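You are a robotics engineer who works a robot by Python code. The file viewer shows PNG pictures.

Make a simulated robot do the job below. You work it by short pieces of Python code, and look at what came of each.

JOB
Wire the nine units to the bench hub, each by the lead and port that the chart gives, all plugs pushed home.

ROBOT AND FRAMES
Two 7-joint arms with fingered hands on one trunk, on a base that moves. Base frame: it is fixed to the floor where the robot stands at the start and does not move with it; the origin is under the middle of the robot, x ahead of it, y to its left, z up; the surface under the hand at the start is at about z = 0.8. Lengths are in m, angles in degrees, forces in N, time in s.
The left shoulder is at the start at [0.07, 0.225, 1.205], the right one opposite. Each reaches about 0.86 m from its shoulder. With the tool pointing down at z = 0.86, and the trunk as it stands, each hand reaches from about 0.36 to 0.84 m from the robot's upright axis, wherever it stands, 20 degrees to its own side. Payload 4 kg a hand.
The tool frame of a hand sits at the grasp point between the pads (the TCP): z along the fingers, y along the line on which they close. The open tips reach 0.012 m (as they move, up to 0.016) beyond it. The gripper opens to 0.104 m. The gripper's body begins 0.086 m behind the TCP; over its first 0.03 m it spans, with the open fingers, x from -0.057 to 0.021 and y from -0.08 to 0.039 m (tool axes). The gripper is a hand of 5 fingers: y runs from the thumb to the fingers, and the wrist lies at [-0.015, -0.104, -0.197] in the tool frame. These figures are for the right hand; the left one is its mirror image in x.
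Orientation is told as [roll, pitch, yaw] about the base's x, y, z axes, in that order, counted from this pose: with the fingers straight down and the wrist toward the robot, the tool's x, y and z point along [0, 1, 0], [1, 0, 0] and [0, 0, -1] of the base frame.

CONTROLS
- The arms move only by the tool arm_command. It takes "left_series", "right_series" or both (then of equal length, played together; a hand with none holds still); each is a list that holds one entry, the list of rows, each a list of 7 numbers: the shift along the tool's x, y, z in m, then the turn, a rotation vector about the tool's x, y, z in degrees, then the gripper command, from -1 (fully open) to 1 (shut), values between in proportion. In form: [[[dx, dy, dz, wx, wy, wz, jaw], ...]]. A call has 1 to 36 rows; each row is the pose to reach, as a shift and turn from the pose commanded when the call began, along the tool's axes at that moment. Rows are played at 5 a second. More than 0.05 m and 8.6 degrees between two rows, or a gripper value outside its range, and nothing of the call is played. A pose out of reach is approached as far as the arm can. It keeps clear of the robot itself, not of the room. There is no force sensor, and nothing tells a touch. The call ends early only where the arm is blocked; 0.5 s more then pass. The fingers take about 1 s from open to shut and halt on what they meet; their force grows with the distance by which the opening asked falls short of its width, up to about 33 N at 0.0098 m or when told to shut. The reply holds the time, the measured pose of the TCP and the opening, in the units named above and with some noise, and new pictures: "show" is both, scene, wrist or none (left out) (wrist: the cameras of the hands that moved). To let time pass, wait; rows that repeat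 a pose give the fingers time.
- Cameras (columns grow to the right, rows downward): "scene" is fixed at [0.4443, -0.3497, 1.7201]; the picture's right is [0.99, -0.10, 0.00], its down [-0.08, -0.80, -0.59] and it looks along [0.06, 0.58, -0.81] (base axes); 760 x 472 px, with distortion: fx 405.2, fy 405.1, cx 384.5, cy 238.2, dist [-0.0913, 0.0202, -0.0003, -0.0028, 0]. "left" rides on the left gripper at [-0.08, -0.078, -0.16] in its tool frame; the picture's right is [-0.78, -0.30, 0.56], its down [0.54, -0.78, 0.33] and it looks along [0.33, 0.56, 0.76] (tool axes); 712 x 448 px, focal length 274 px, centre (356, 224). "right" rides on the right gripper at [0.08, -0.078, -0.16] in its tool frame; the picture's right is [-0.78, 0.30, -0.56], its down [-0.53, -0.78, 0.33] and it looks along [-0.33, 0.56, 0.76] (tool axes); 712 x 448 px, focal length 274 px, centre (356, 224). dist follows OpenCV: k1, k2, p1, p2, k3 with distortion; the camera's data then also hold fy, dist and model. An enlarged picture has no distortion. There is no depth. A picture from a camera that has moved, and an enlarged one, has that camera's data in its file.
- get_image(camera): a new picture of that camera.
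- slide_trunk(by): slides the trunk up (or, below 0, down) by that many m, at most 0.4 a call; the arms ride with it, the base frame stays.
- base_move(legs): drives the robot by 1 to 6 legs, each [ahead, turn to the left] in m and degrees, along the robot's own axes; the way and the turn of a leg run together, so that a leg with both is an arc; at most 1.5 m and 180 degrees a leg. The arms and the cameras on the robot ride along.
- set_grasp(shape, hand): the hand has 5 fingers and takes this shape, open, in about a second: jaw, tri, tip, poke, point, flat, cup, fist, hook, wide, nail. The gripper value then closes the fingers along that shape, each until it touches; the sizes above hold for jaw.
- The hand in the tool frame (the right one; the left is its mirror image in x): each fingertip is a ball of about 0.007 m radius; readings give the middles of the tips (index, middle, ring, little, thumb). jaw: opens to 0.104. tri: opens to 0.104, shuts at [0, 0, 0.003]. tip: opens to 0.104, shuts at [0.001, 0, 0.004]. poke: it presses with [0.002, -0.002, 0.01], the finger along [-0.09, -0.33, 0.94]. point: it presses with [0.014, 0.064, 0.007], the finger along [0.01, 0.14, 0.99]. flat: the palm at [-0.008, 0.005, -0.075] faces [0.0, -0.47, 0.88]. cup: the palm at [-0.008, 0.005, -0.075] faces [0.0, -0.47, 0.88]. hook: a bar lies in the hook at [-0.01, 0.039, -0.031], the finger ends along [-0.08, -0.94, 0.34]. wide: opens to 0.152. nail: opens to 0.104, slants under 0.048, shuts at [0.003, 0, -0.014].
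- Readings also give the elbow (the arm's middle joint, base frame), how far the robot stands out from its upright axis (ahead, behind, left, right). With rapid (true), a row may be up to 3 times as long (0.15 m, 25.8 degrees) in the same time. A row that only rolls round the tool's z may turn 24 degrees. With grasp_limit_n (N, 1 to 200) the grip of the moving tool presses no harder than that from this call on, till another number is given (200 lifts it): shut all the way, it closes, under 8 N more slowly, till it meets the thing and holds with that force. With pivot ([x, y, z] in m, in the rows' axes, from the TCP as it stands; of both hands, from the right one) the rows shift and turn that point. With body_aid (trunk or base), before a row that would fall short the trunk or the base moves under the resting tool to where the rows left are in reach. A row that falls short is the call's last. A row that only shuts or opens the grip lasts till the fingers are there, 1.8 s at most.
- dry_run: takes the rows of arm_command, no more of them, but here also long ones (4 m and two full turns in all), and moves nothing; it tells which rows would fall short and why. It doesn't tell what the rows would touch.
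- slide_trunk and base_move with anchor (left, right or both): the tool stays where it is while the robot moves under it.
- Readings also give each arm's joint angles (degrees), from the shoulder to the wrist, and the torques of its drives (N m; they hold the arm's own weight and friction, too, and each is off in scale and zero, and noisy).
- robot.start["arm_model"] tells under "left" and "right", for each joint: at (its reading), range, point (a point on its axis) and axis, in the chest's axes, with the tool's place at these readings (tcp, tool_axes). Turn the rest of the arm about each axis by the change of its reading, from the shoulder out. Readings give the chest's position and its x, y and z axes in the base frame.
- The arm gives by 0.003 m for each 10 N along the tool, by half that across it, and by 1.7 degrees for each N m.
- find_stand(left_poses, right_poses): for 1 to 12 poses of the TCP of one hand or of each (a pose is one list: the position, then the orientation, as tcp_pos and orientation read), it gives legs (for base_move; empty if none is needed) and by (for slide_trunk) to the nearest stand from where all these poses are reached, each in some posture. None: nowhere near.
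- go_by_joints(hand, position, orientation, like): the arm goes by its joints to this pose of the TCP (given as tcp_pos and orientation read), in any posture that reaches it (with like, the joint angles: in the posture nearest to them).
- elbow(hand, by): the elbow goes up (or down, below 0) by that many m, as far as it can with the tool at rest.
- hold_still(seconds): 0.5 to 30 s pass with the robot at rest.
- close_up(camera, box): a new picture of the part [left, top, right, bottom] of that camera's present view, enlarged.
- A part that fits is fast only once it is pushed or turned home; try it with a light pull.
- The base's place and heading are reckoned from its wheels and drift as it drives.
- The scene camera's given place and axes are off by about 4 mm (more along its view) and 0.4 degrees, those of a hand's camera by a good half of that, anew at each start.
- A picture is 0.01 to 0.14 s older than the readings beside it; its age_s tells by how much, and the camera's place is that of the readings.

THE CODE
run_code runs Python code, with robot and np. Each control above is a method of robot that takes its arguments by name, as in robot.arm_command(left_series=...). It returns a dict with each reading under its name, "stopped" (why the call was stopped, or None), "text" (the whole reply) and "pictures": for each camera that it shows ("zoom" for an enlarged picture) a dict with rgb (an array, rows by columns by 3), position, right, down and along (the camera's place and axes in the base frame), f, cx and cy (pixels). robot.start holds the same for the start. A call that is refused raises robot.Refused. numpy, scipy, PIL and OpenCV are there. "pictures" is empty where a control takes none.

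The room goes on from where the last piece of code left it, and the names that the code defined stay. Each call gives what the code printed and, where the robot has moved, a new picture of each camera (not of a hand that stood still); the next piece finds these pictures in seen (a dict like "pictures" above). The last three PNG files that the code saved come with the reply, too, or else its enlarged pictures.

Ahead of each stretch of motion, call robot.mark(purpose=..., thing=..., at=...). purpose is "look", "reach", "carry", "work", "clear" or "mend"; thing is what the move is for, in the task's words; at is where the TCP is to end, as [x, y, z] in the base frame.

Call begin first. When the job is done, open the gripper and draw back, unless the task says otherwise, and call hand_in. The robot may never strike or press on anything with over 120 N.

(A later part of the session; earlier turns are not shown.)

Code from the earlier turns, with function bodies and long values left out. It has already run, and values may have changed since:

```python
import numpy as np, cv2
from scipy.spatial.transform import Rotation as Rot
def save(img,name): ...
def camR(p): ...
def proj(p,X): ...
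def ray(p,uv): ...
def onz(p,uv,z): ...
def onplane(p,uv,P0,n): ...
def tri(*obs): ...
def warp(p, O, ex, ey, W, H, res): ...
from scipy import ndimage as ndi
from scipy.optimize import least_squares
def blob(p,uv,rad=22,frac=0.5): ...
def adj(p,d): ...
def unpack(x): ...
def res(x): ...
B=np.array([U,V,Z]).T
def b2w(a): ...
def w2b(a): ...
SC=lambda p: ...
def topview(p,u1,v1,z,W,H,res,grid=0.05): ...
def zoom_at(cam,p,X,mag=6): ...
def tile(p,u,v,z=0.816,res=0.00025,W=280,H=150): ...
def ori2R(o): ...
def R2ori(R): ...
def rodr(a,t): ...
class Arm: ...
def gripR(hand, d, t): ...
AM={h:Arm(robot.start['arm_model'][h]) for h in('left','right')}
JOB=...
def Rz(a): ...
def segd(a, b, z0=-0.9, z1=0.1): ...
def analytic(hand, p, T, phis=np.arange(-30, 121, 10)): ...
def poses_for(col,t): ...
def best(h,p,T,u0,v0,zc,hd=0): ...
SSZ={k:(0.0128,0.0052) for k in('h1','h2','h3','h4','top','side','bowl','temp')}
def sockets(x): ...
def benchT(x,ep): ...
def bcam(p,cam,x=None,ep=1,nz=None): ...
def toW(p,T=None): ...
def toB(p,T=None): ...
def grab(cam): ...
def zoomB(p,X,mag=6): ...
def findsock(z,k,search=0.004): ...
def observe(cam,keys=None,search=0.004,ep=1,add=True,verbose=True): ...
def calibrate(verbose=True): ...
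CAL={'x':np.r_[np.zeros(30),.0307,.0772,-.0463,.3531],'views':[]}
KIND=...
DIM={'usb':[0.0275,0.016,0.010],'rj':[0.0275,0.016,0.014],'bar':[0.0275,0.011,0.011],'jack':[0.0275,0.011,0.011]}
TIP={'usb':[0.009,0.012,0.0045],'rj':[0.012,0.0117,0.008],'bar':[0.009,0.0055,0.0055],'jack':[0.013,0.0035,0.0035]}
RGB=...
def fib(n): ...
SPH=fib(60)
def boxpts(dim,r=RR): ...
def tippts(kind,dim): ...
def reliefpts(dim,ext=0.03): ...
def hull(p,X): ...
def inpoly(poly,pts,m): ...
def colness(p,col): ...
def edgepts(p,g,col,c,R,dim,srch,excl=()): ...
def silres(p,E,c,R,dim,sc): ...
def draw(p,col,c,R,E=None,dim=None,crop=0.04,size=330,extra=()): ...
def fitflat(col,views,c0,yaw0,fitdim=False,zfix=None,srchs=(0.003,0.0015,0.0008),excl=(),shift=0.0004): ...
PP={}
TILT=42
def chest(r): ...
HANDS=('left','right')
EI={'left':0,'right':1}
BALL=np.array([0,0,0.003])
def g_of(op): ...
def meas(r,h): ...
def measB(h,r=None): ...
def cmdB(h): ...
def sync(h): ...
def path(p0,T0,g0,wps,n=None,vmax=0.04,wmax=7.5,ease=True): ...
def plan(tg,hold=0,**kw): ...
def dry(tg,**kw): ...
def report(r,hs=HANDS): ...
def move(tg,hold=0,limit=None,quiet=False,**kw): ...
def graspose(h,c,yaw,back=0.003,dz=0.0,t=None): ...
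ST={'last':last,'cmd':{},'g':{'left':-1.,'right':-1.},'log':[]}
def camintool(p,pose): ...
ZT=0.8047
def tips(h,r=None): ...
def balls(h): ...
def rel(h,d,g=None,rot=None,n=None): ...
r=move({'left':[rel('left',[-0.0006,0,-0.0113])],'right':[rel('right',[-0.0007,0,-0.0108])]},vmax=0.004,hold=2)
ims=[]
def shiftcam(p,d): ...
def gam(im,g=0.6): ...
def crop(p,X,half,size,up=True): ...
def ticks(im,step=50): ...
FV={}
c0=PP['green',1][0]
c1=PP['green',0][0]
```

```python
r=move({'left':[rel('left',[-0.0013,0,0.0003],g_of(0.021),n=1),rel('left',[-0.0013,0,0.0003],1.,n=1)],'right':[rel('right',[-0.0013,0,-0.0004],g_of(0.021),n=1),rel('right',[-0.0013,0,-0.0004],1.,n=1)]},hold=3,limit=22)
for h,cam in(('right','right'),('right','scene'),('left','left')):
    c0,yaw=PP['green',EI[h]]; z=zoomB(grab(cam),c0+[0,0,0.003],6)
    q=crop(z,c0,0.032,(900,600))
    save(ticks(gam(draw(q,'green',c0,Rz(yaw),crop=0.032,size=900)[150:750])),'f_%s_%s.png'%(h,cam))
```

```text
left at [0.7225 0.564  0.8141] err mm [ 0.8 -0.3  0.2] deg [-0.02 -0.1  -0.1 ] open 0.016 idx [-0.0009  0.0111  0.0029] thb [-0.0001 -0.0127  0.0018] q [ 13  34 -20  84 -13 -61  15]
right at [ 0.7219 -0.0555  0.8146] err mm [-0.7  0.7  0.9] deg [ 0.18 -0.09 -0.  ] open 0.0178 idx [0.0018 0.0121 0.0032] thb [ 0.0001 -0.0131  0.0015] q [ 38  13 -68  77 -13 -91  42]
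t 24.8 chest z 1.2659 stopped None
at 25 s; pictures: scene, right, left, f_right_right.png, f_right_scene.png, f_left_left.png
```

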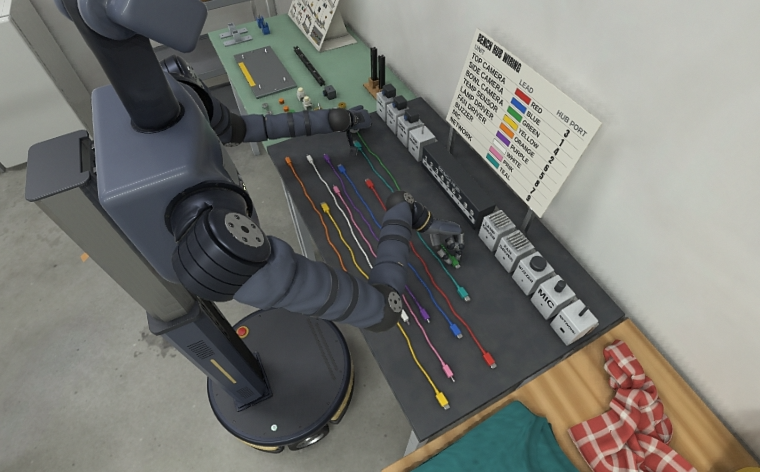

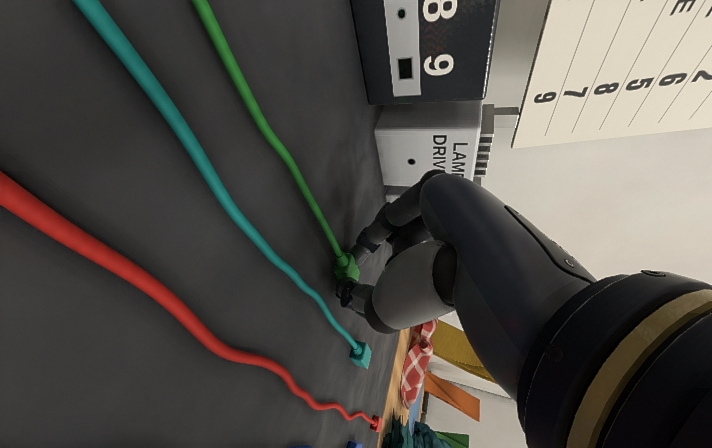

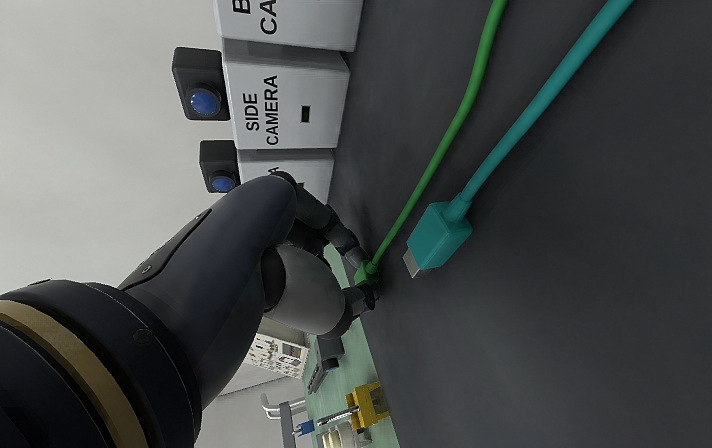

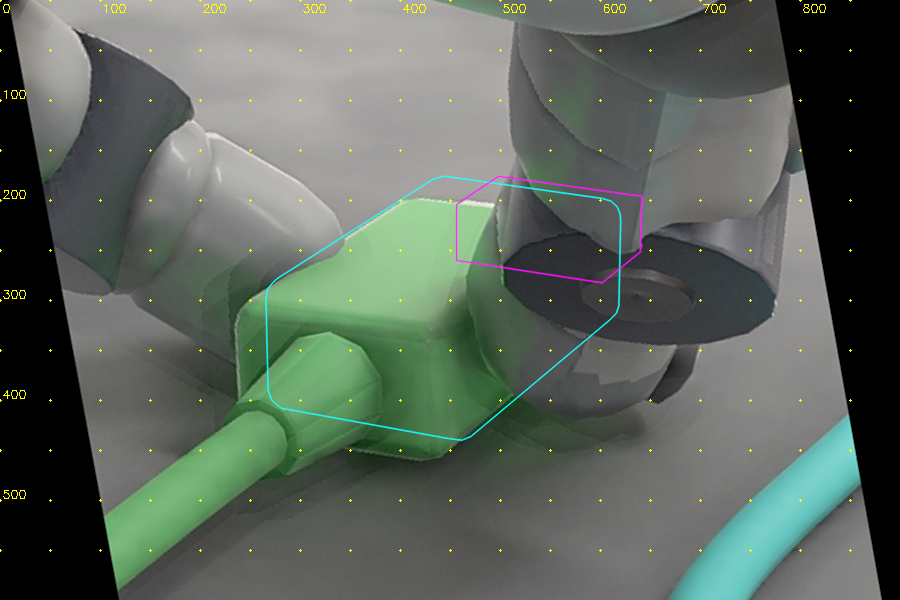

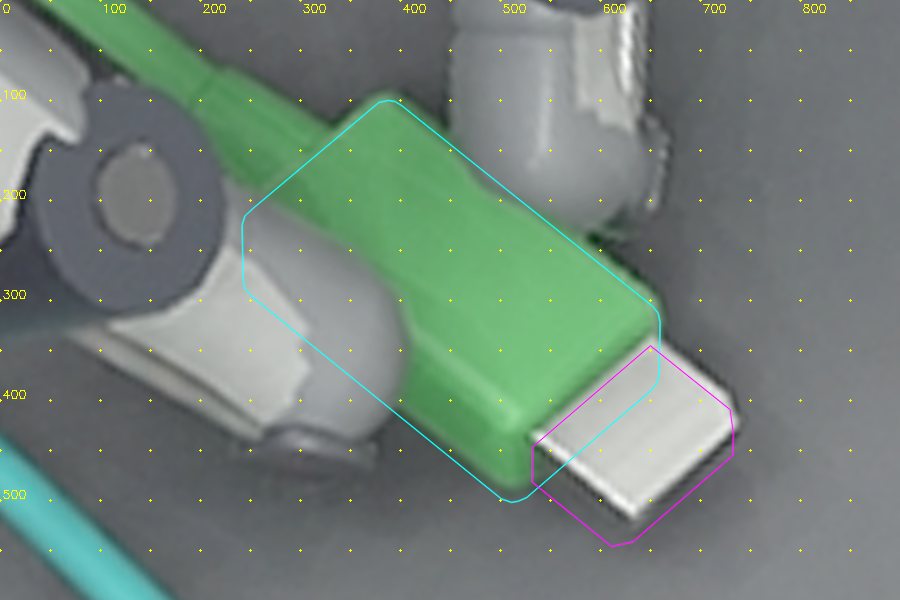

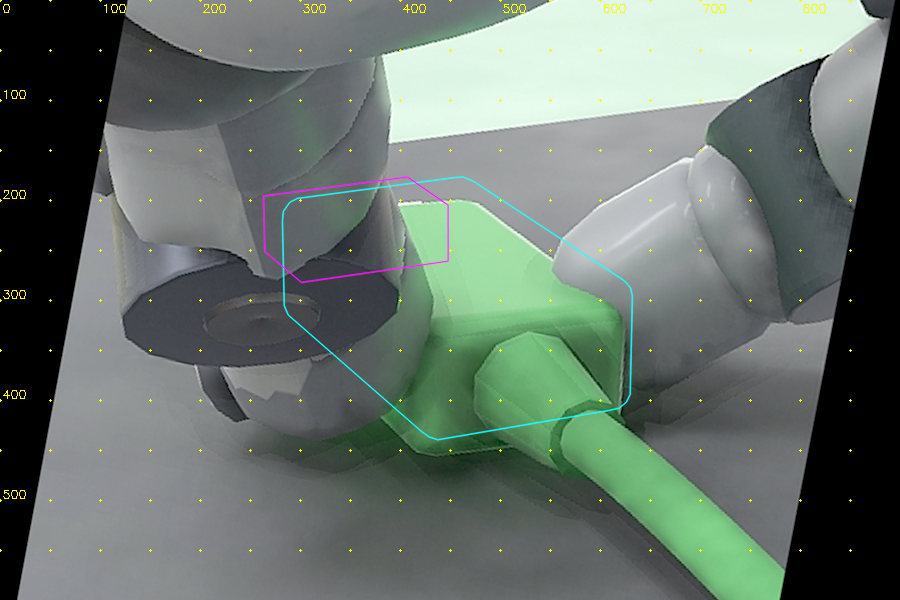

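```python
SK=sockets(CAL['x'])
def inspose(h,s,gap,back=0.002,kind='usb',above=None):
    T=gripR(h,[1,0,0],TILT); ab=0.0073-DIM[kind][2]/2 if above is None else above
    b=sockets(CAL['x'])[s]+np.array([-(gap+TIP[kind][0]+DIM[kind][0]/2+back),0,ab]); return b-T@BALL,T
def slerpT(Ta,Tb,f): return Rot.from_rotvec(Rot.from_matrix(Tb@Ta.T).as_rotvec()*f).as_matrix()@Ta
tg={}
for h in HANDS:
    p0,T0=cmdB(h); p1,T1=inspose(h,JOB['green'][EI[h]],0.02); sg=1 if h=='left' else -1
    mid=(p0+p1)/2; mid[0]=p0[0]+0.022; mid[2]=0.862
    tg[h]=[(p0+[0,-sg*0.003,0.016],T0,None,1.5),(mid,slerpT(T0,T1,0.5),None),(p1,T1,None)]
d=dry(tg,vmax=0.03,wmax=6)
if 'every row is in reach' in d['text']:
    robot.mark(purpose='carry',thing='green lead to BOWL CAMERA and hub port 4',at=list(toW(tg['right'][-1][0])))
    r=move(tg,vmax=0.03,wmax=6,hold=2)
```

```text
20 rows; every row is in reach
left fingertips at the last pose, as now bent (base frame): [[0.585, 0.69, 0.833], [0.548, 0.69, 0.885], [0.554, 0.696, 0.901], [0.559, 0.699, 0.913], [0.577, 0.712, 0.835]]
right fingertips at the last pose, as now bent (base frame): [[0.667, 0.481, 0.833], [0.641, 0.454, 0.885], [0.65, 0.455, 0.901], [0.655, 0.457, 0.913], [0.677, 0.458, 0.835]]
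left at [0.7877 0.4329 0.8398] err mm [-1.2  0.2 -0.7] deg [-0.11  0.4  -0.2 ] open 0.0145 idx [-0.0009  0.0111  0.0029] thb [-0.0003 -0.0142  0.003 ] q [  38   51  -54   68  118  -38 -127]
right at [0.788  0.1857 0.8416] err mm [-0.9  0.6  1.1] deg [ 0.19 -0.2   0.2 ] open 0.0165 idx [0.0018 0.0121 0.0032] thb [ 0.0004 -0.0142  0.0022] q [ 62  10 -97  67  35 -19 -16]
t 29.6 chest z 1.265 stopped None
at 30 s; pictures: scene, right, left
```

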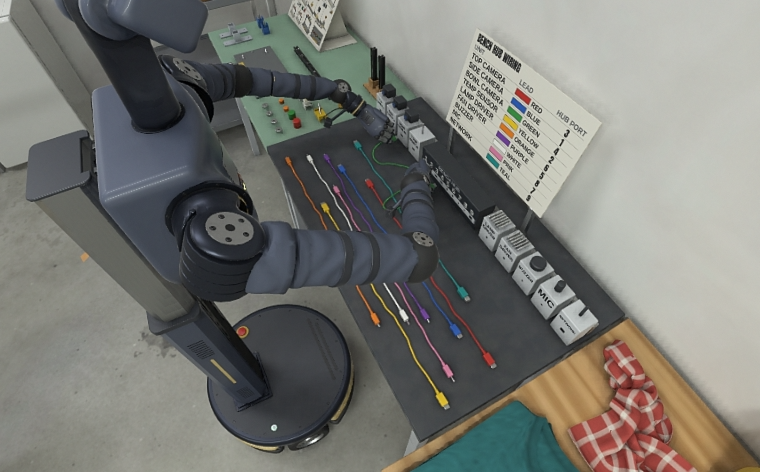

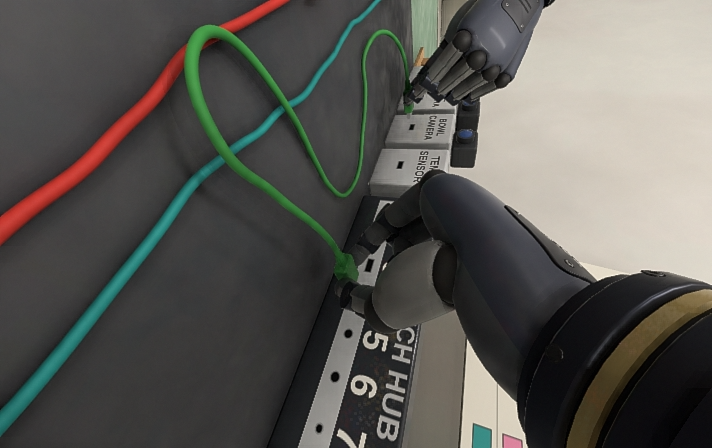

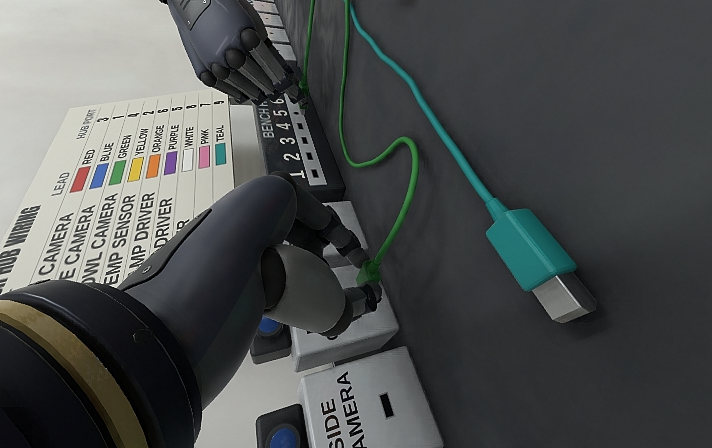

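```python
open('lib5.py','w').write('''
def localize(cam,keys=None,search=0.005,verbose=True,add=False):
    """camera pose refined on the sockets it sees; returns (picture, correction)"""
    n0=len(CAL['views']); keep=list(CAL['views']); CAL['views']=[]
    p,zs=observe(cam,keys,search=search,verbose=verbose); got=CAL['views']; CAL['views']=keep+(got if add else [])
    if not got or cam=='scene': return p,np.zeros(6)
    _,_,raw,obs=got[0]; S_=sockets(CAL['x']); X=np.array([S_[k] for k,_ in obs]); uv=np.array([o for _,o in obs]); sn=np.r_[[0.0007]*3,[np.radians(0.13)]*3]
    dd=np.linalg.norm(X-p['position'],axis=1)[:,None]
    def res(nz): return np.r_[((proj(bcam(raw,cam,nz=nz),X)-uv)/(0.0002+0.0001/dd)).ravel(),nz/sn]
    sol=least_squares(res,np.zeros(6),x_scale=sn,loss='soft_l1',f_scale=2)
    if verbose: print('   corr mm',(sol.x[:3]*1e3).round(1),'deg',np.degrees(sol.x[3:]).round(2),'rms',np.sqrt((sol.fun[:-6]**2).mean()).round(2))
    q=bcam(dict(p['raw'],rgb=p['rgb']),cam,nz=sol.x); return q,sol.x
def zoomL(L_,X,mag=6):
    p,nz=L_; return bcam(zoom_at(p['cam'],p,X,mag),p['cam'],nz=nz)
OTHER={'left':'right','right':'left'}
def guess(h,kind,back=0.002):
    p,T=cmdB(h); Rp=T@gripR(h,[1,0,0],TILT).T; return p+T@BALL+Rp@np.array([back,0,-(0.0073-DIM[kind][2]/2)]),Rp
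def outline(q,col,c,R,E=None,g=0.6,tk=True,sock=None):
    im=gam(q['rgb'],g).copy(); dim=DIM[KIND[col]]; T=lambda P:np.round(P*16).astype(np.int32)
    cv2.polylines(im,[T(hull(q,c+boxpts(dim)@R.T))],True,(0,255,255),1,cv2.LINE_AA,4)
    cv2.polylines(im,[T(hull(q,c+tippts(KIND[col],dim)@R.T))],True,(255,0,255),1,cv2.LINE_AA,4)
    if E is not None:
        for e in T(E[:,:2]): cv2.circle(im,tuple(int(a) for a in e),20,(255,0,0),-1,cv2.LINE_AA,4)
    if sock:
        C=sockets(CAL['x'])[sock]; sz=SSZ[sock]; a=np.linspace(0,2*np.pi,24)
        X=C+(np.c_[0*a,np.cos(a),np.sin(a)]*sz[0]/2 if len(sz)==1 else np.array([[0,1,1],[0,1,-1],[0,-1,-1],[0,-1,1]])*np.r_[0,sz]/2)
        cv2.polylines(im,[T(proj(q,X))],True,(255,160,0),1,cv2.LINE_AA,4)
    return ticks(im) if tk else im
''')
exec(open('lib5.py').read())
LC={h:localize(h,add=True) for h in HANDS}
ims=[]
for h in HANDS:
    c,Rp=guess(h,'usb'); s=JOB['green'][EI[h]]
    a=crop(zoomL(LC[h],c,6),c,0.026,(700,500)); b=crop(zoomL(LC[OTHER[h]],c+[0.012,0,0],6),c+[0.012,0,0],0.04,(700,500))
    ims.append(np.hstack([outline(q,'green',c,Rp,sock=s) for q in(a,b)]))
save(np.vstack(ims),'a.png')
```

```text
left h1(-3.7,-1.3) h2(-4.3,-1.3) h3(-4.9,-1.2) h4(-5.6,-1.2) side(-1.7,-1.5) 
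   corr mm [-0.6  0.8 -0. ] deg [-0.33  0.    0.08] rms 0.27
right h3(2.2,-0.3) h5(2.0,-0.2) h6(1.8,-0.1) h7(1.6,-0.0) bowl(3.2,-1.0) temp(2.8,-0.7) 
   corr mm [-0.4  1.7 -0.3] deg [-0.02  0.07  0.13] rms 0.33
at 30 s; pictures: a.png
```

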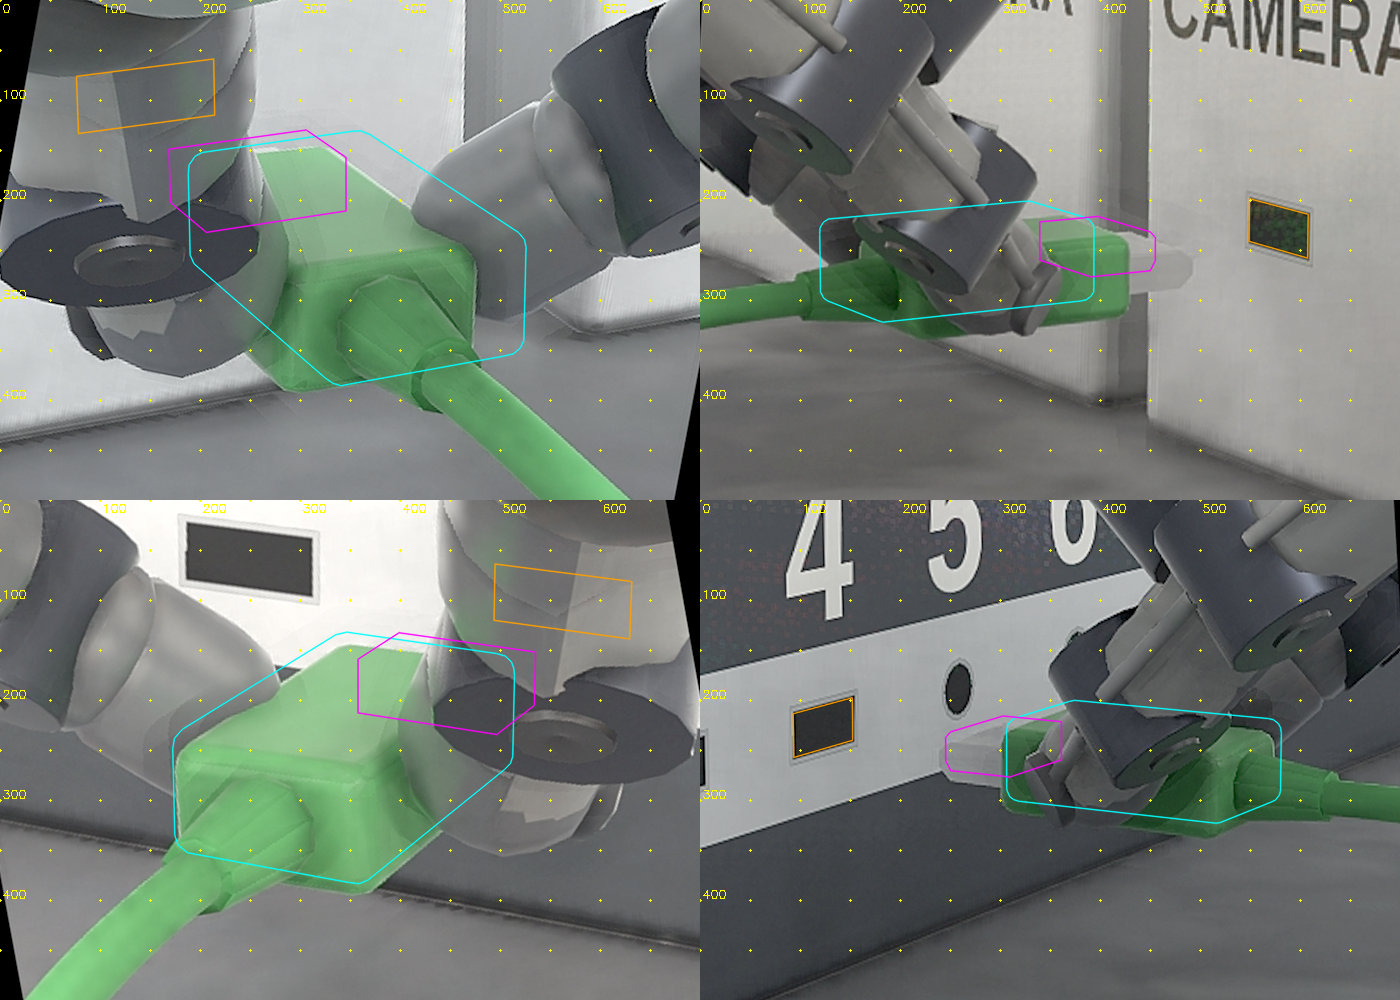

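```python
open('lib6.py','w').write('''
def outl(p,col,c,R,n=120):
    dim=DIM[KIND[col]]; poly=hull(p,c+boxpts(dim)@R.T); sc=p['f']/((c-p['position'])@camR(p)[2]); P=np.vstack([poly,poly[:1]])
    s=np.r_[0,np.cumsum(np.linalg.norm(np.diff(P,axis=0),axis=1))]; t=np.linspace(0,s[-1],n,endpoint=False)
    f=lambda t:np.c_[np.interp(t%s[-1],s,P[:,0]),np.interp(t%s[-1],s,P[:,1])]
    pts=f(t); tg=f(t+1.5)-f(t-1.5); nm=np.c_[tg[:,1],-tg[:,0]]; nm/=np.linalg.norm(nm,axis=1)[:,None]; nm*=np.sign(((pts-poly.mean(0))*nm).sum(1))[:,None]
    ok=~inpoly(hull(p,c+reliefpts(dim)@R.T),pts,0.0008*sc); return pts[ok],nm[ok],sc
def pmask(p,col):
    if col=='white': return None
    im=cv2.GaussianBlur(p['rgb'].astype(np.float32),(0,0),1.0); c=np.array(RGB[col],np.float32); c-=c.mean(); c/=np.linalg.norm(c)
    ch=im-im.mean(2,keepdims=True); a=ch@c; b=np.sqrt(np.maximum((ch**2).sum(2)-a*a,0))
    return np.clip((a-0.8*b)/np.sqrt(im.max(2)+25)*13/45,0,1)
def coarse(p,col,c,R,rng=0.005,excl=()):
    m=pmask(p,col); pts,nm,sc=outl(p,col,c,R); k=0.0005*sc
    best=None; sh=np.arange(-rng,rng+1e-9,0.00025)*sc; Sx,Sy=np.meshgrid(sh,sh); Sh=np.stack([Sx.ravel(),Sy.ravel()],1)
    smp=lambda Q:ndi.map_coordinates(m,[Q[...,1],Q[...,0]],order=1)
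    Q=pts[None]+Sh[:,None]; s=(smp(Q-k*nm)-smp(Q+k*nm)).clip(0).sum(1)-1.5*smp(Q+2.5*k*nm).sum(1)
    return Sh[s.argmax()]
def fingers(h,c,R,back=0.002):
    """rough finger volumes about the plug: lists of points"""
    T=R@gripR(h,[1,0,0],TILT); w=DIM_W[0]; b=c+R@np.array([-back,0,0.002]); out=[]
    for sg,r,seg in((1,0.0072,[(0,0),(0.010,-0.014)]),(-1,0.008,[(0,0),(0.007,-0.018)])):
        out.append(np.vstack([b+T@np.array([0,sg*(w/2+0.0052+dy),dz])+SPH*(r+(0.001 if dz else 0)) for dy,dz in seg]))
    return out
DIM_W=[0.0158]
def fitheld(col,views,c,R,h=None,back=0.002,pts=(),srchs=(0.0015,0.001,0.0007,0.0006),docoarse=True,prot=4.,ppos=0.004,rng=0.005,verbose=True):
    """pts: (view index, model point, pixel) or (view index,None,pixel on the body outline)"""
    dim=DIM[KIND[col]]; DIM_W[0]=dim[1]; c=np.array(c); c00=c.copy(); R00=R.copy()
    if docoarse and col!='white':
        ob=[(p,proj(p,c)+coarse(p,col,c,R,rng)) for p in views]
        if len(ob)>1: c,e=tri(*ob)
        else: c=onplane(ob[0][0],ob[0][1],c,R[:,0])
    gs=[colness(p,col) for p in views]; x=np.zeros(6); c0=c.copy()
    pose=lambda x:(c0+x[:3],Rot.from_rotvec(x[3:]).as_matrix()@R00)
    for s in srchs:
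        c,R=pose(x); ex=fingers(h,c,R,back) if h else []
        Es=[]
        for p,g in zip(views,gs):
            near=[F for F in ex if np.linalg.norm(F.mean(0)-p['position'])<np.linalg.norm(c-p['position'])+0.003]
            Es.append(edgepts(p,g,col,c,R,dim,s,near) if s else (np.zeros((0,4)),p['f']/((c-p['position'])@camR(p)[2])))
        for i,M,uv in pts:
            if M is None:
                P,N,_=outl(views[i],col,c,R,400); j=np.argmin(np.linalg.norm(P-uv,axis=1)); Es[i]=(np.vstack([Es[i][0]]+[np.r_[uv,N[j]]]*4),Es[i][1])
        def res(x):
            c,R=pose(x); r=[silres(p,E,c,R,dim,sc)/0.00015 for p,(E,sc) in zip(views,Es) if len(E)]
            r+=[np.tile((proj(views[i],c+R@np.array(M))-uv)/Es[i][1]/0.0003,4) for i,M,uv in pts if M is not None]
            return np.r_[np.concatenate(r),(c-c00)/ppos,x[3:]/np.radians(prot)]
        sol=least_squares(res,x,x_scale=np.r_[[1e-3]*3,[.02]*3],loss='cauchy' if 0<s<0.0012 else 'soft_l1',f_scale=1.5); x=sol.x
    c,R=pose(x)
    if verbose: print('   edges',[len(E) for E,_ in Es],'inl',int((np.abs(sol.fun[:-6])<2).sum()),'med',np.median(np.abs(sol.fun[:-6])).round(2))
    return c,R,[E for E,_ in Es]
def tipof(col,c,R): return c+R[:,0]*(DIM[KIND[col]][0]/2+TIP[KIND[col]][0])
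HELD={}
def look(col,hs=HANDS,LC=None,add=False,pts={},fit=True,name='a.png',cams=None,**kw):
    LC=LC or {h:localize(h,add=add,search=0.006) for h in HANDS}; ims=[]
    for h in hs:
        s=JOB[col][EI[h]]
        if (col,h) in HELD: p,T=cmdB(h); c,Rp=p+T@HELD[col,h][0],T@HELD[col,h][1]
        else: c,Rp=guess(h,KIND[col])
        V_=[crop(zoomL(LC[h],c,6),c,0.026,(700,500))]
        for o in (cams or {}).get(h,[OTHER[h]]):
            if o not in LC: LC[o]=localize(o,verbose=False)
            V_.append(crop(zoomL(LC[o],c+[0.012,0,0],6),c+[0.012,0,0],0.04,(700,500)))
        VIEWS[h]=V_; Es=[None]*len(V_)
        if fit: c,Rp,Es=fitheld(col,V_,c,Rp,h,pts=pts.get(h,()),**kw); setheld(col,h,c,Rp)
        ims.append(np.hstack([outline(q,col,c,Rp,E,sock=s) for q,E in zip(V_,Es)]))
    w=max(i.shape[1] for i in ims); save(np.vstack([np.pad(i,((0,0),(0,w-i.shape[1]),(0,0))) for i in ims]),name); return LC
def setheld(col,h,c,Rp):
    s=JOB[col][EI[h]]; p,T=cmdB(h); HELD[col,h]=((c-p)@T,T.T@Rp); e=Rot.from_matrix(Rp).as_euler('xyz',degrees=True); g,_=guess(h,KIND[col])
    print(h,s,'tip-socket mm',((tipof(col,c,Rp)-sockets(CAL['x'])[s])*1e3).round(1),'roll,pitch,yaw',e.round(1),'| vs nominal',((c-g)*1e3).round(1))
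VIEWS={}
''')
exec(open('lib6.py').read())
_=look('green',LC=LC)
```

```text
edges [46, 62] inl 104 med 0.44
left bowl tip-socket mm [-14.8   1.1  -2.5] roll,pitch,yaw [ 2.3 -0.2 -0.4] | vs nominal [ 5.2  1.2 -2.6]
   edges [43, 71] inl 111 med 0.54
right h4 tip-socket mm [-19.4  -0.8  -1.2] roll,pitch,yaw [-1.9 -0.4 -2.4] | vs nominal [ 0.6  0.2 -1.4]
at 30 s; pictures: a.png
```

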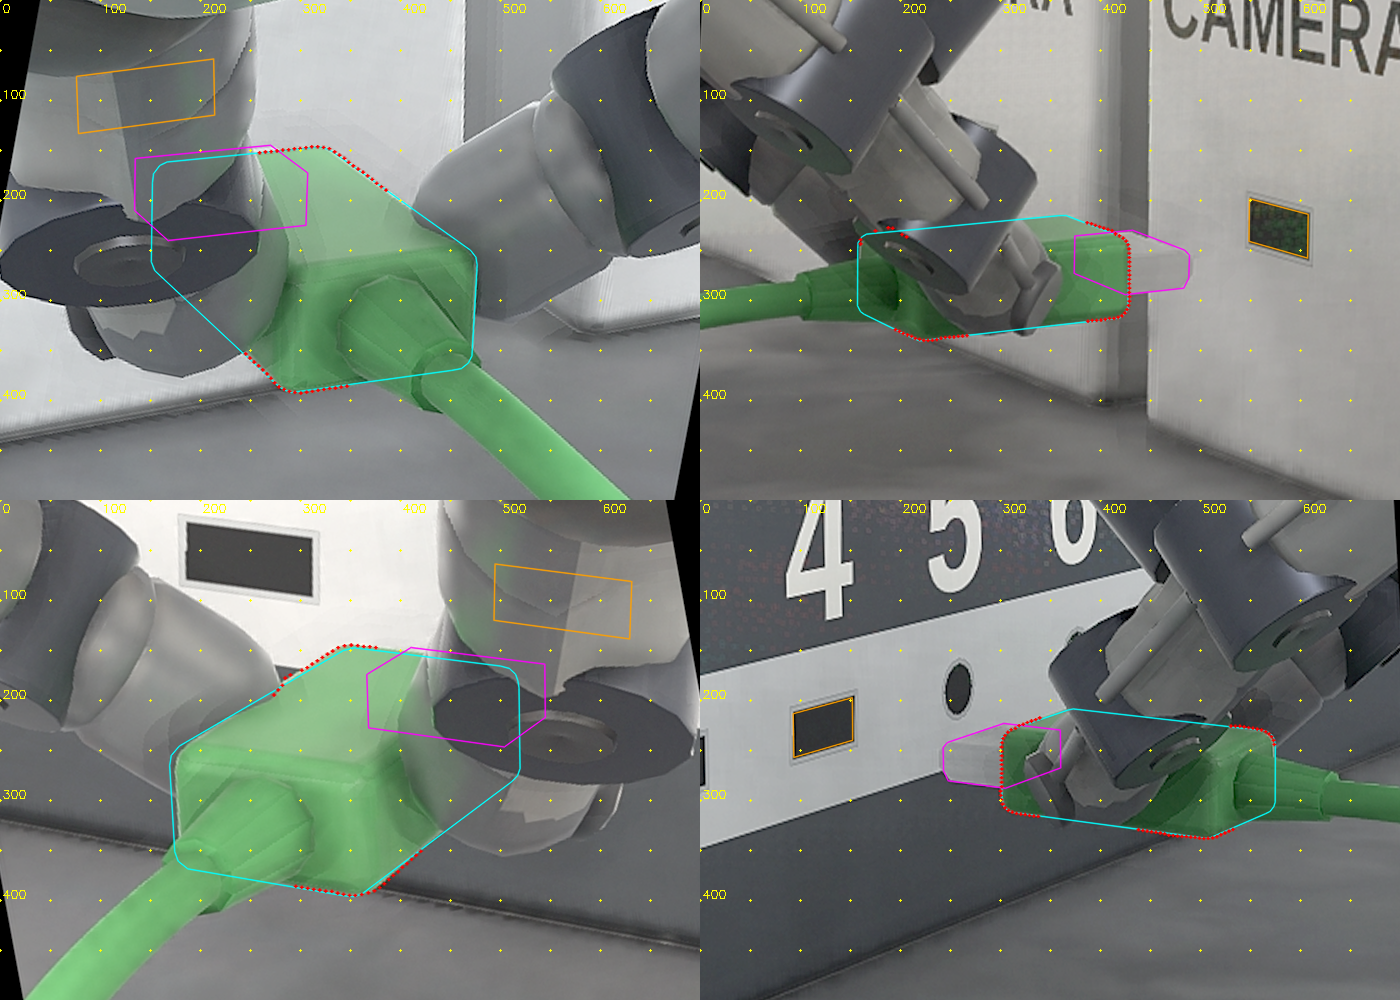

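```python
TIP['usb'][0]=0.0094
def aim(col,h,gap,off=(0,0)):
    ct,Rt=HELD[col,h]; T=Rt.T.copy(); k=KIND[col]
    c=sockets(CAL['x'])[JOB[col][EI[h]]]+np.array([-(gap+TIP[k][0]+DIM[k][0]/2),off[0],off[1]])
    return c-T@ct,T
robot.mark(purpose='work',thing='green plugs into BOWL CAMERA and hub port 4',at=list(toW(aim('green','right',-0.009)[0])))
r=move({h:[(*aim('green',h,0.003),None)] for h in HANDS},vmax=0.006,hold=2)
LC=look('green',add=True)
```

```text
left at [0.7998 0.4322 0.8438] err mm [-0.5  0.5  0.6] deg [-0.3  -0.03 -0.08] open 0.0145 idx [-0.0009  0.0111  0.0029] thb [-0.0003 -0.0142  0.003 ] q [  39   49  -52   64  120  -40 -129]
right at [0.8046 0.1851 0.8427] err mm [-0.4  0.5  0.8] deg [-0.26  0.25  0.07] open 0.0165 idx [0.0018 0.0121 0.0032] thb [ 0.0004 -0.0142  0.0022] q [  69    8 -108   61   49   -9  -20]
t 30.7 chest z 1.265 stopped None
left h1(-6.0,-0.3) h2(-6.3,-0.2) h3(-6.6,-0.2) side(-3.4,-0.4) 
   corr mm [ 0.4  2.8 -0.5] deg [-0.21  0.07  0.01] rms 0.33
right h5(1.3,-0.9) h6(1.1,-0.8) h7(0.8,-0.8) temp(2.9,-1.2) 
   corr mm [0.2 1.2 0.3] deg [-0.08  0.07  0.03] rms 0.33
   edges [47, 64] inl 108 med 0.35
left bowl tip-socket mm [-2.3 -0.2  1. ] roll,pitch,yaw [ 0.5 -0.6 -0.3] | vs nominal [ 5.9  1.1 -1.9]
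   edges [43, 73] inl 114 med 0.52
right h4 tip-socket mm [-2.7 -0.1 -0.3] roll,pitch,yaw [-0.6 -0.6 -0.1] | vs nominal [ 0.9  0.2 -1.9]
at 31 s; pictures: scene, right, left, a.png
```

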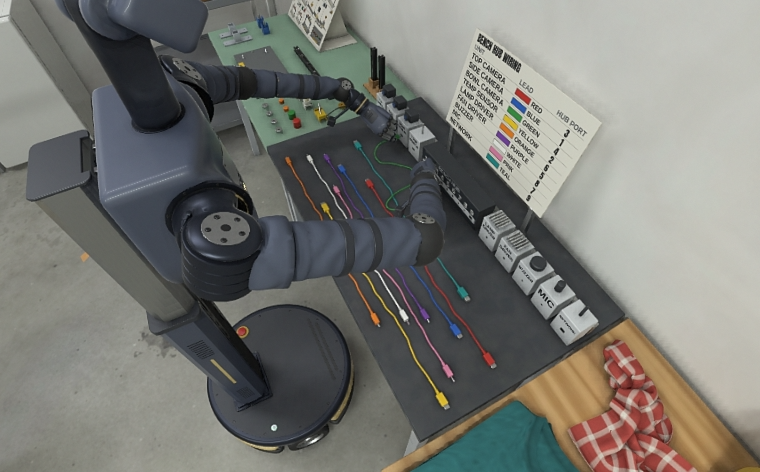

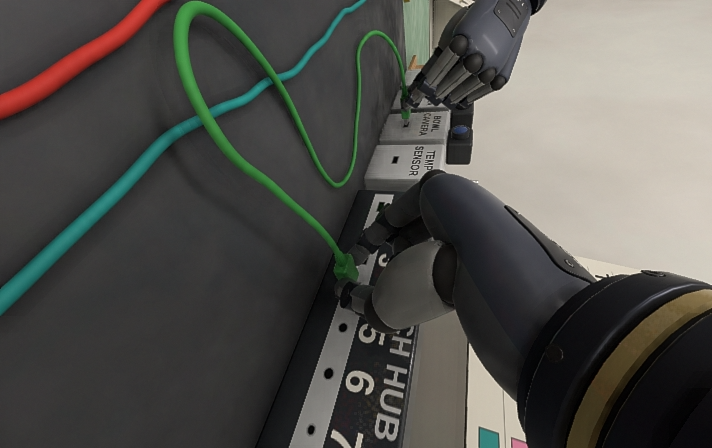

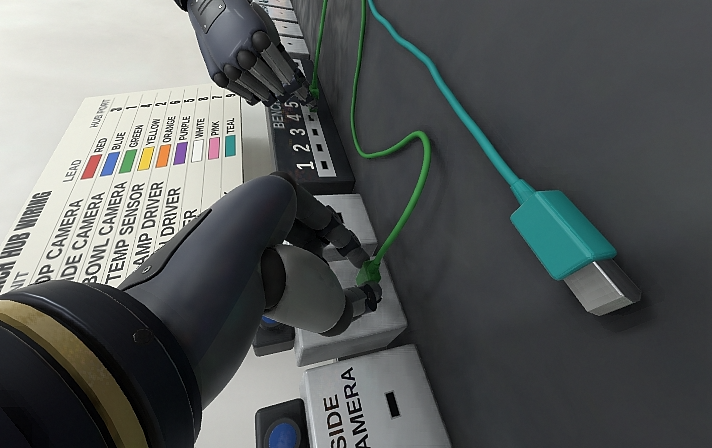

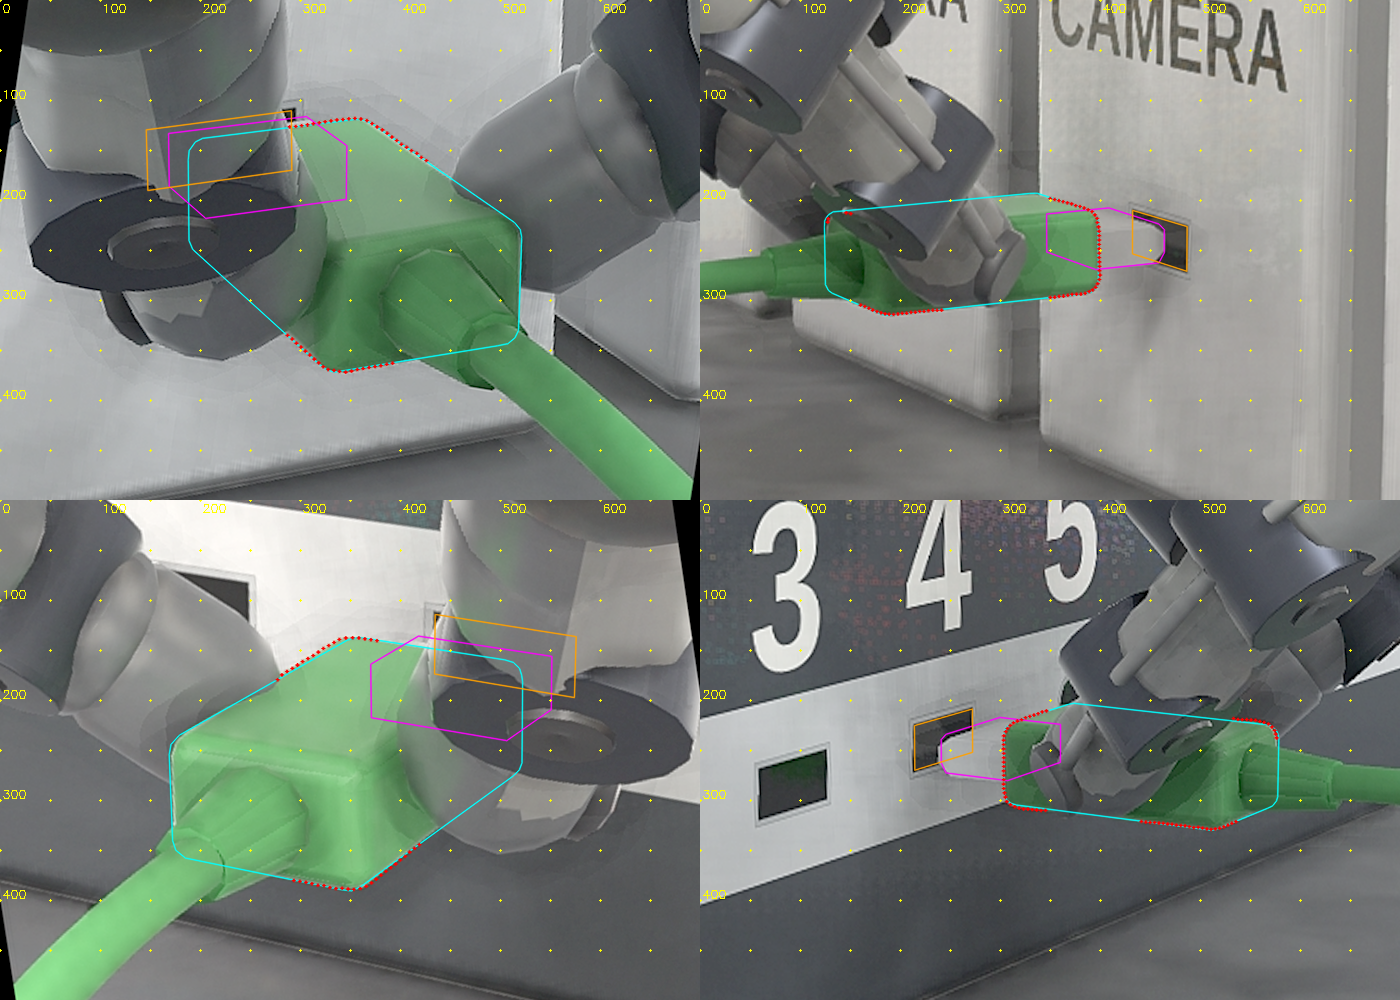

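```python
tq0={h:np.array(ST['last'][h+'_joint torques']) for h in HANDS}
def force(h,r,t0):
    q=r[h+'_joint angles']; p,T,P_,A_=AM[h].fk(q,True); J=np.cross(A_,p-P_); cp,cR=chest(r)
    F=np.linalg.lstsq(J[:6],(np.array(r[h+'_joint torques'])-t0)[:6],rcond=None)[0]; return (cR@F)@B
r=move({h:[(*aim('green',h,0.0012),None,1),(*aim('green',h,-0.0104),None)] for h in HANDS},vmax=0.002,hold=2)
for h in HANDS: print(h,'push N',force(h,r,tq0[h]).round(1))
HELD0=dict(HELD)
LC=look('green')
```

```text
left at [0.8095 0.4316 0.8447] err mm [-3.7 -0.2  2.2] deg [-0.02 -0.09  0.02] open 0.0132 idx [-0.0019  0.0118  0.0032] thb [-0.0018 -0.0127  0.0023] q [  40   47  -52   60  120  -42 -130]
right at [0.8133 0.1849 0.8437] err mm [-4.8  0.3  1.2] deg [-0.12 -0.27  0.16] open 0.0149 idx [0.0018 0.0108 0.0024] thb [ 0.0003 -0.0131  0.002 ] q [  72    5 -116   57   56   -4  -19]
t 33.0 chest z 1.2654 stopped None
left push N [11.  -0.5 -1.7]
right push N [4.9 0.2 1.8]
left h1(-4.5,-0.2) h2(-4.6,-0.2) h3(-4.8,-0.2) h9(-6.6,-0.1) side(-3.3,-0.3) temp(-3.9,-0.2) 
   corr mm [ 0.5  2.6 -1.2] deg [-0.1   0.04  0.01] rms 0.12
right h1(3.9,-2.1) h5(2.2,-1.7) h6(1.8,-1.6) h7(1.3,-1.5) temp(5.0,-2.3) 
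   corr mm [0.4 2.2 0.6] deg [-0.1   0.15  0.07] rms 0.4
   edges [43, 71] inl 105 med 0.77
left bowl tip-socket mm [ 4.2 -0.7  0.2] roll,pitch,yaw [2.9 0.5 1.4] | vs nominal [-0.3 -0.2 -1.6]
   edges [46, 75] inl 117 med 0.53
right h4 tip-socket mm [3.9 0.1 0.4] roll,pitch,yaw [-0.5  1.9  1.3] | vs nominal [-5.6 -0.2 -0.8]
at 33 s; pictures: scene, right, left, a.png
```

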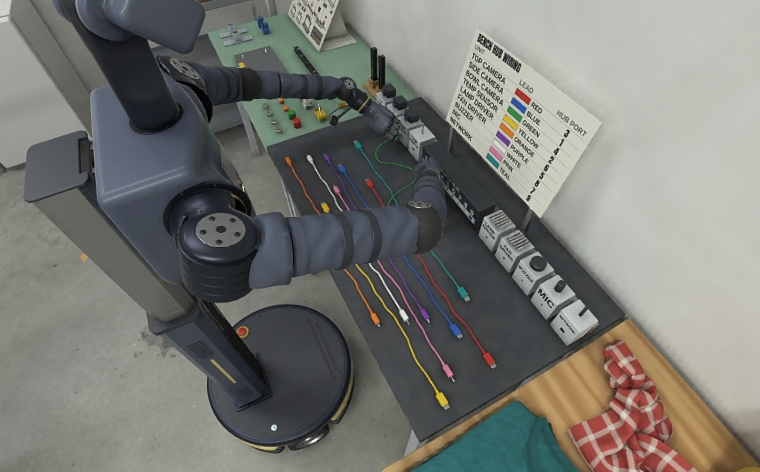

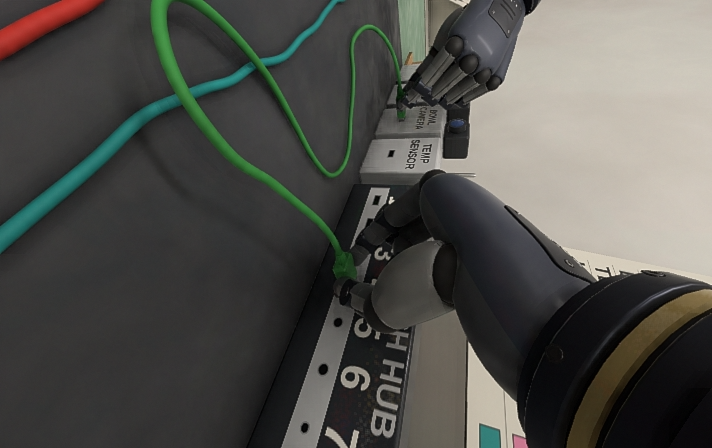

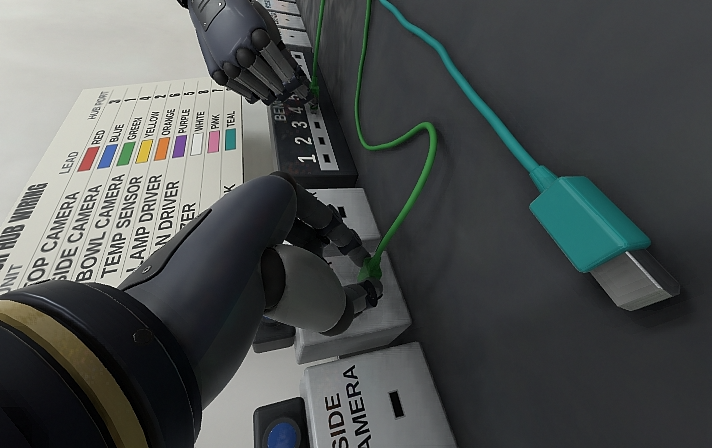

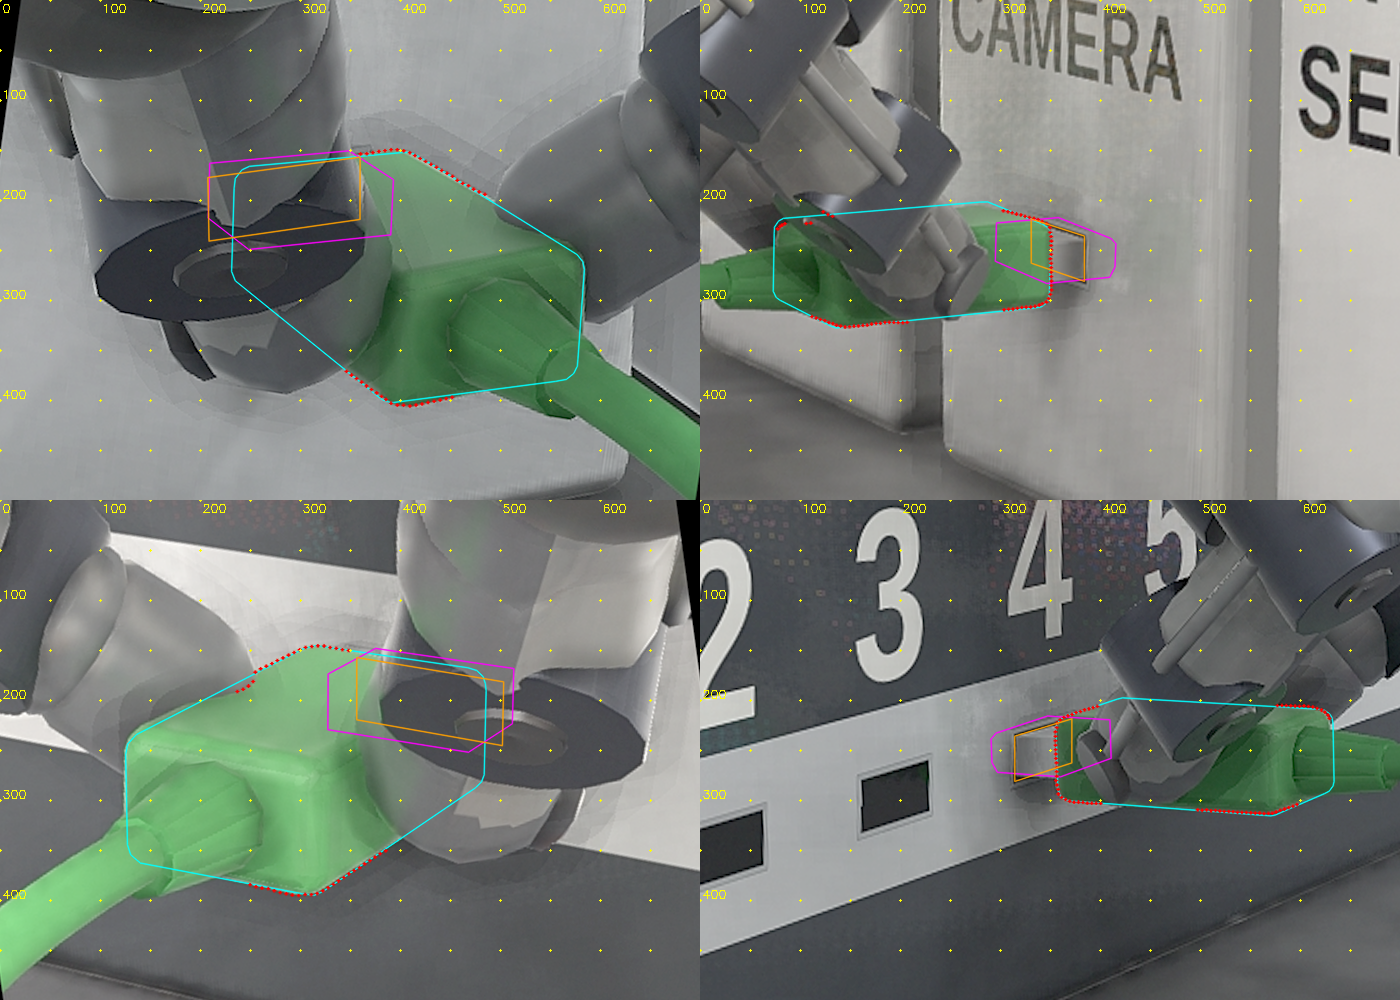

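```python
r=move({h:[rel(h,[0.006,0,-0.0008])] for h in HANDS},vmax=0.0015,hold=2)
for h in HANDS: print(h,'push N',force(h,r,tq0[h]).round(1))
for h in HANDS: HELD['green',h]=(HELD['green',h][0]-0.003*HELD['green',h][1][:,0],HELD['green',h][1])
LC=look('green')
```

```text
left at [0.811  0.4317 0.8447] err mm [-8.1 -0.1  3. ] deg [-0.03  0.11 -0.19] open 0.0134 idx [-0.0019  0.0118  0.0032] thb [-0.0031 -0.0125  0.0026] q [  41   46  -52   58  120  -43 -130]
right at [0.8163 0.1862 0.8441] err mm [-7.8  1.6  2.4] deg [-0.03 -0.06  0.17] open 0.0151 idx [0.0018 0.0108 0.0024] thb [ 0.0023 -0.0134  0.0021] q [  74    4 -120   55   59   -1  -18]
t 34.7 chest z 1.2634 stopped None
left push N [12.1  0.8 -0.4]
right push N [10.3 -0.3  2.5]
left h1(-2.6,-0.1) h2(-2.8,-0.1) h3(-2.9,-0.1) h8(-4.1,-0.3) h9(-4.4,-0.2) lamp(-5.2,-0.3) fan(-6.1,-0.5) side(-2.3,0.1) temp(-2.4,-0.0) 
   corr mm [ 0.5  1.4 -1.2] deg [-0.11  0.02 -0.05] rms 0.18
right h1(4.3,-1.1) h5(2.9,-1.0) h6(2.5,-1.0) h7(2.1,-0.9) temp(5.1,-1.2) 
   corr mm [-0.1  2.7  0.1] deg [-0.06  0.05  0.02] rms 0.45
   edges [41, 74] inl 92 med 0.78
left bowl tip-socket mm [ 5.8 -0.5  0.2] roll,pitch,yaw [ 1.1 -0.   2.5] | vs nominal [-4.7 -0.5 -1. ]
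   edges [45, 72] inl 103 med 0.59
right h4 tip-socket mm [5.5 0.6 0.5] roll,pitch,yaw [-1.2  1.5  0.9] | vs nominal [-10.1   0.5  -0. ]
at 35 s; pictures: scene, a.png
```

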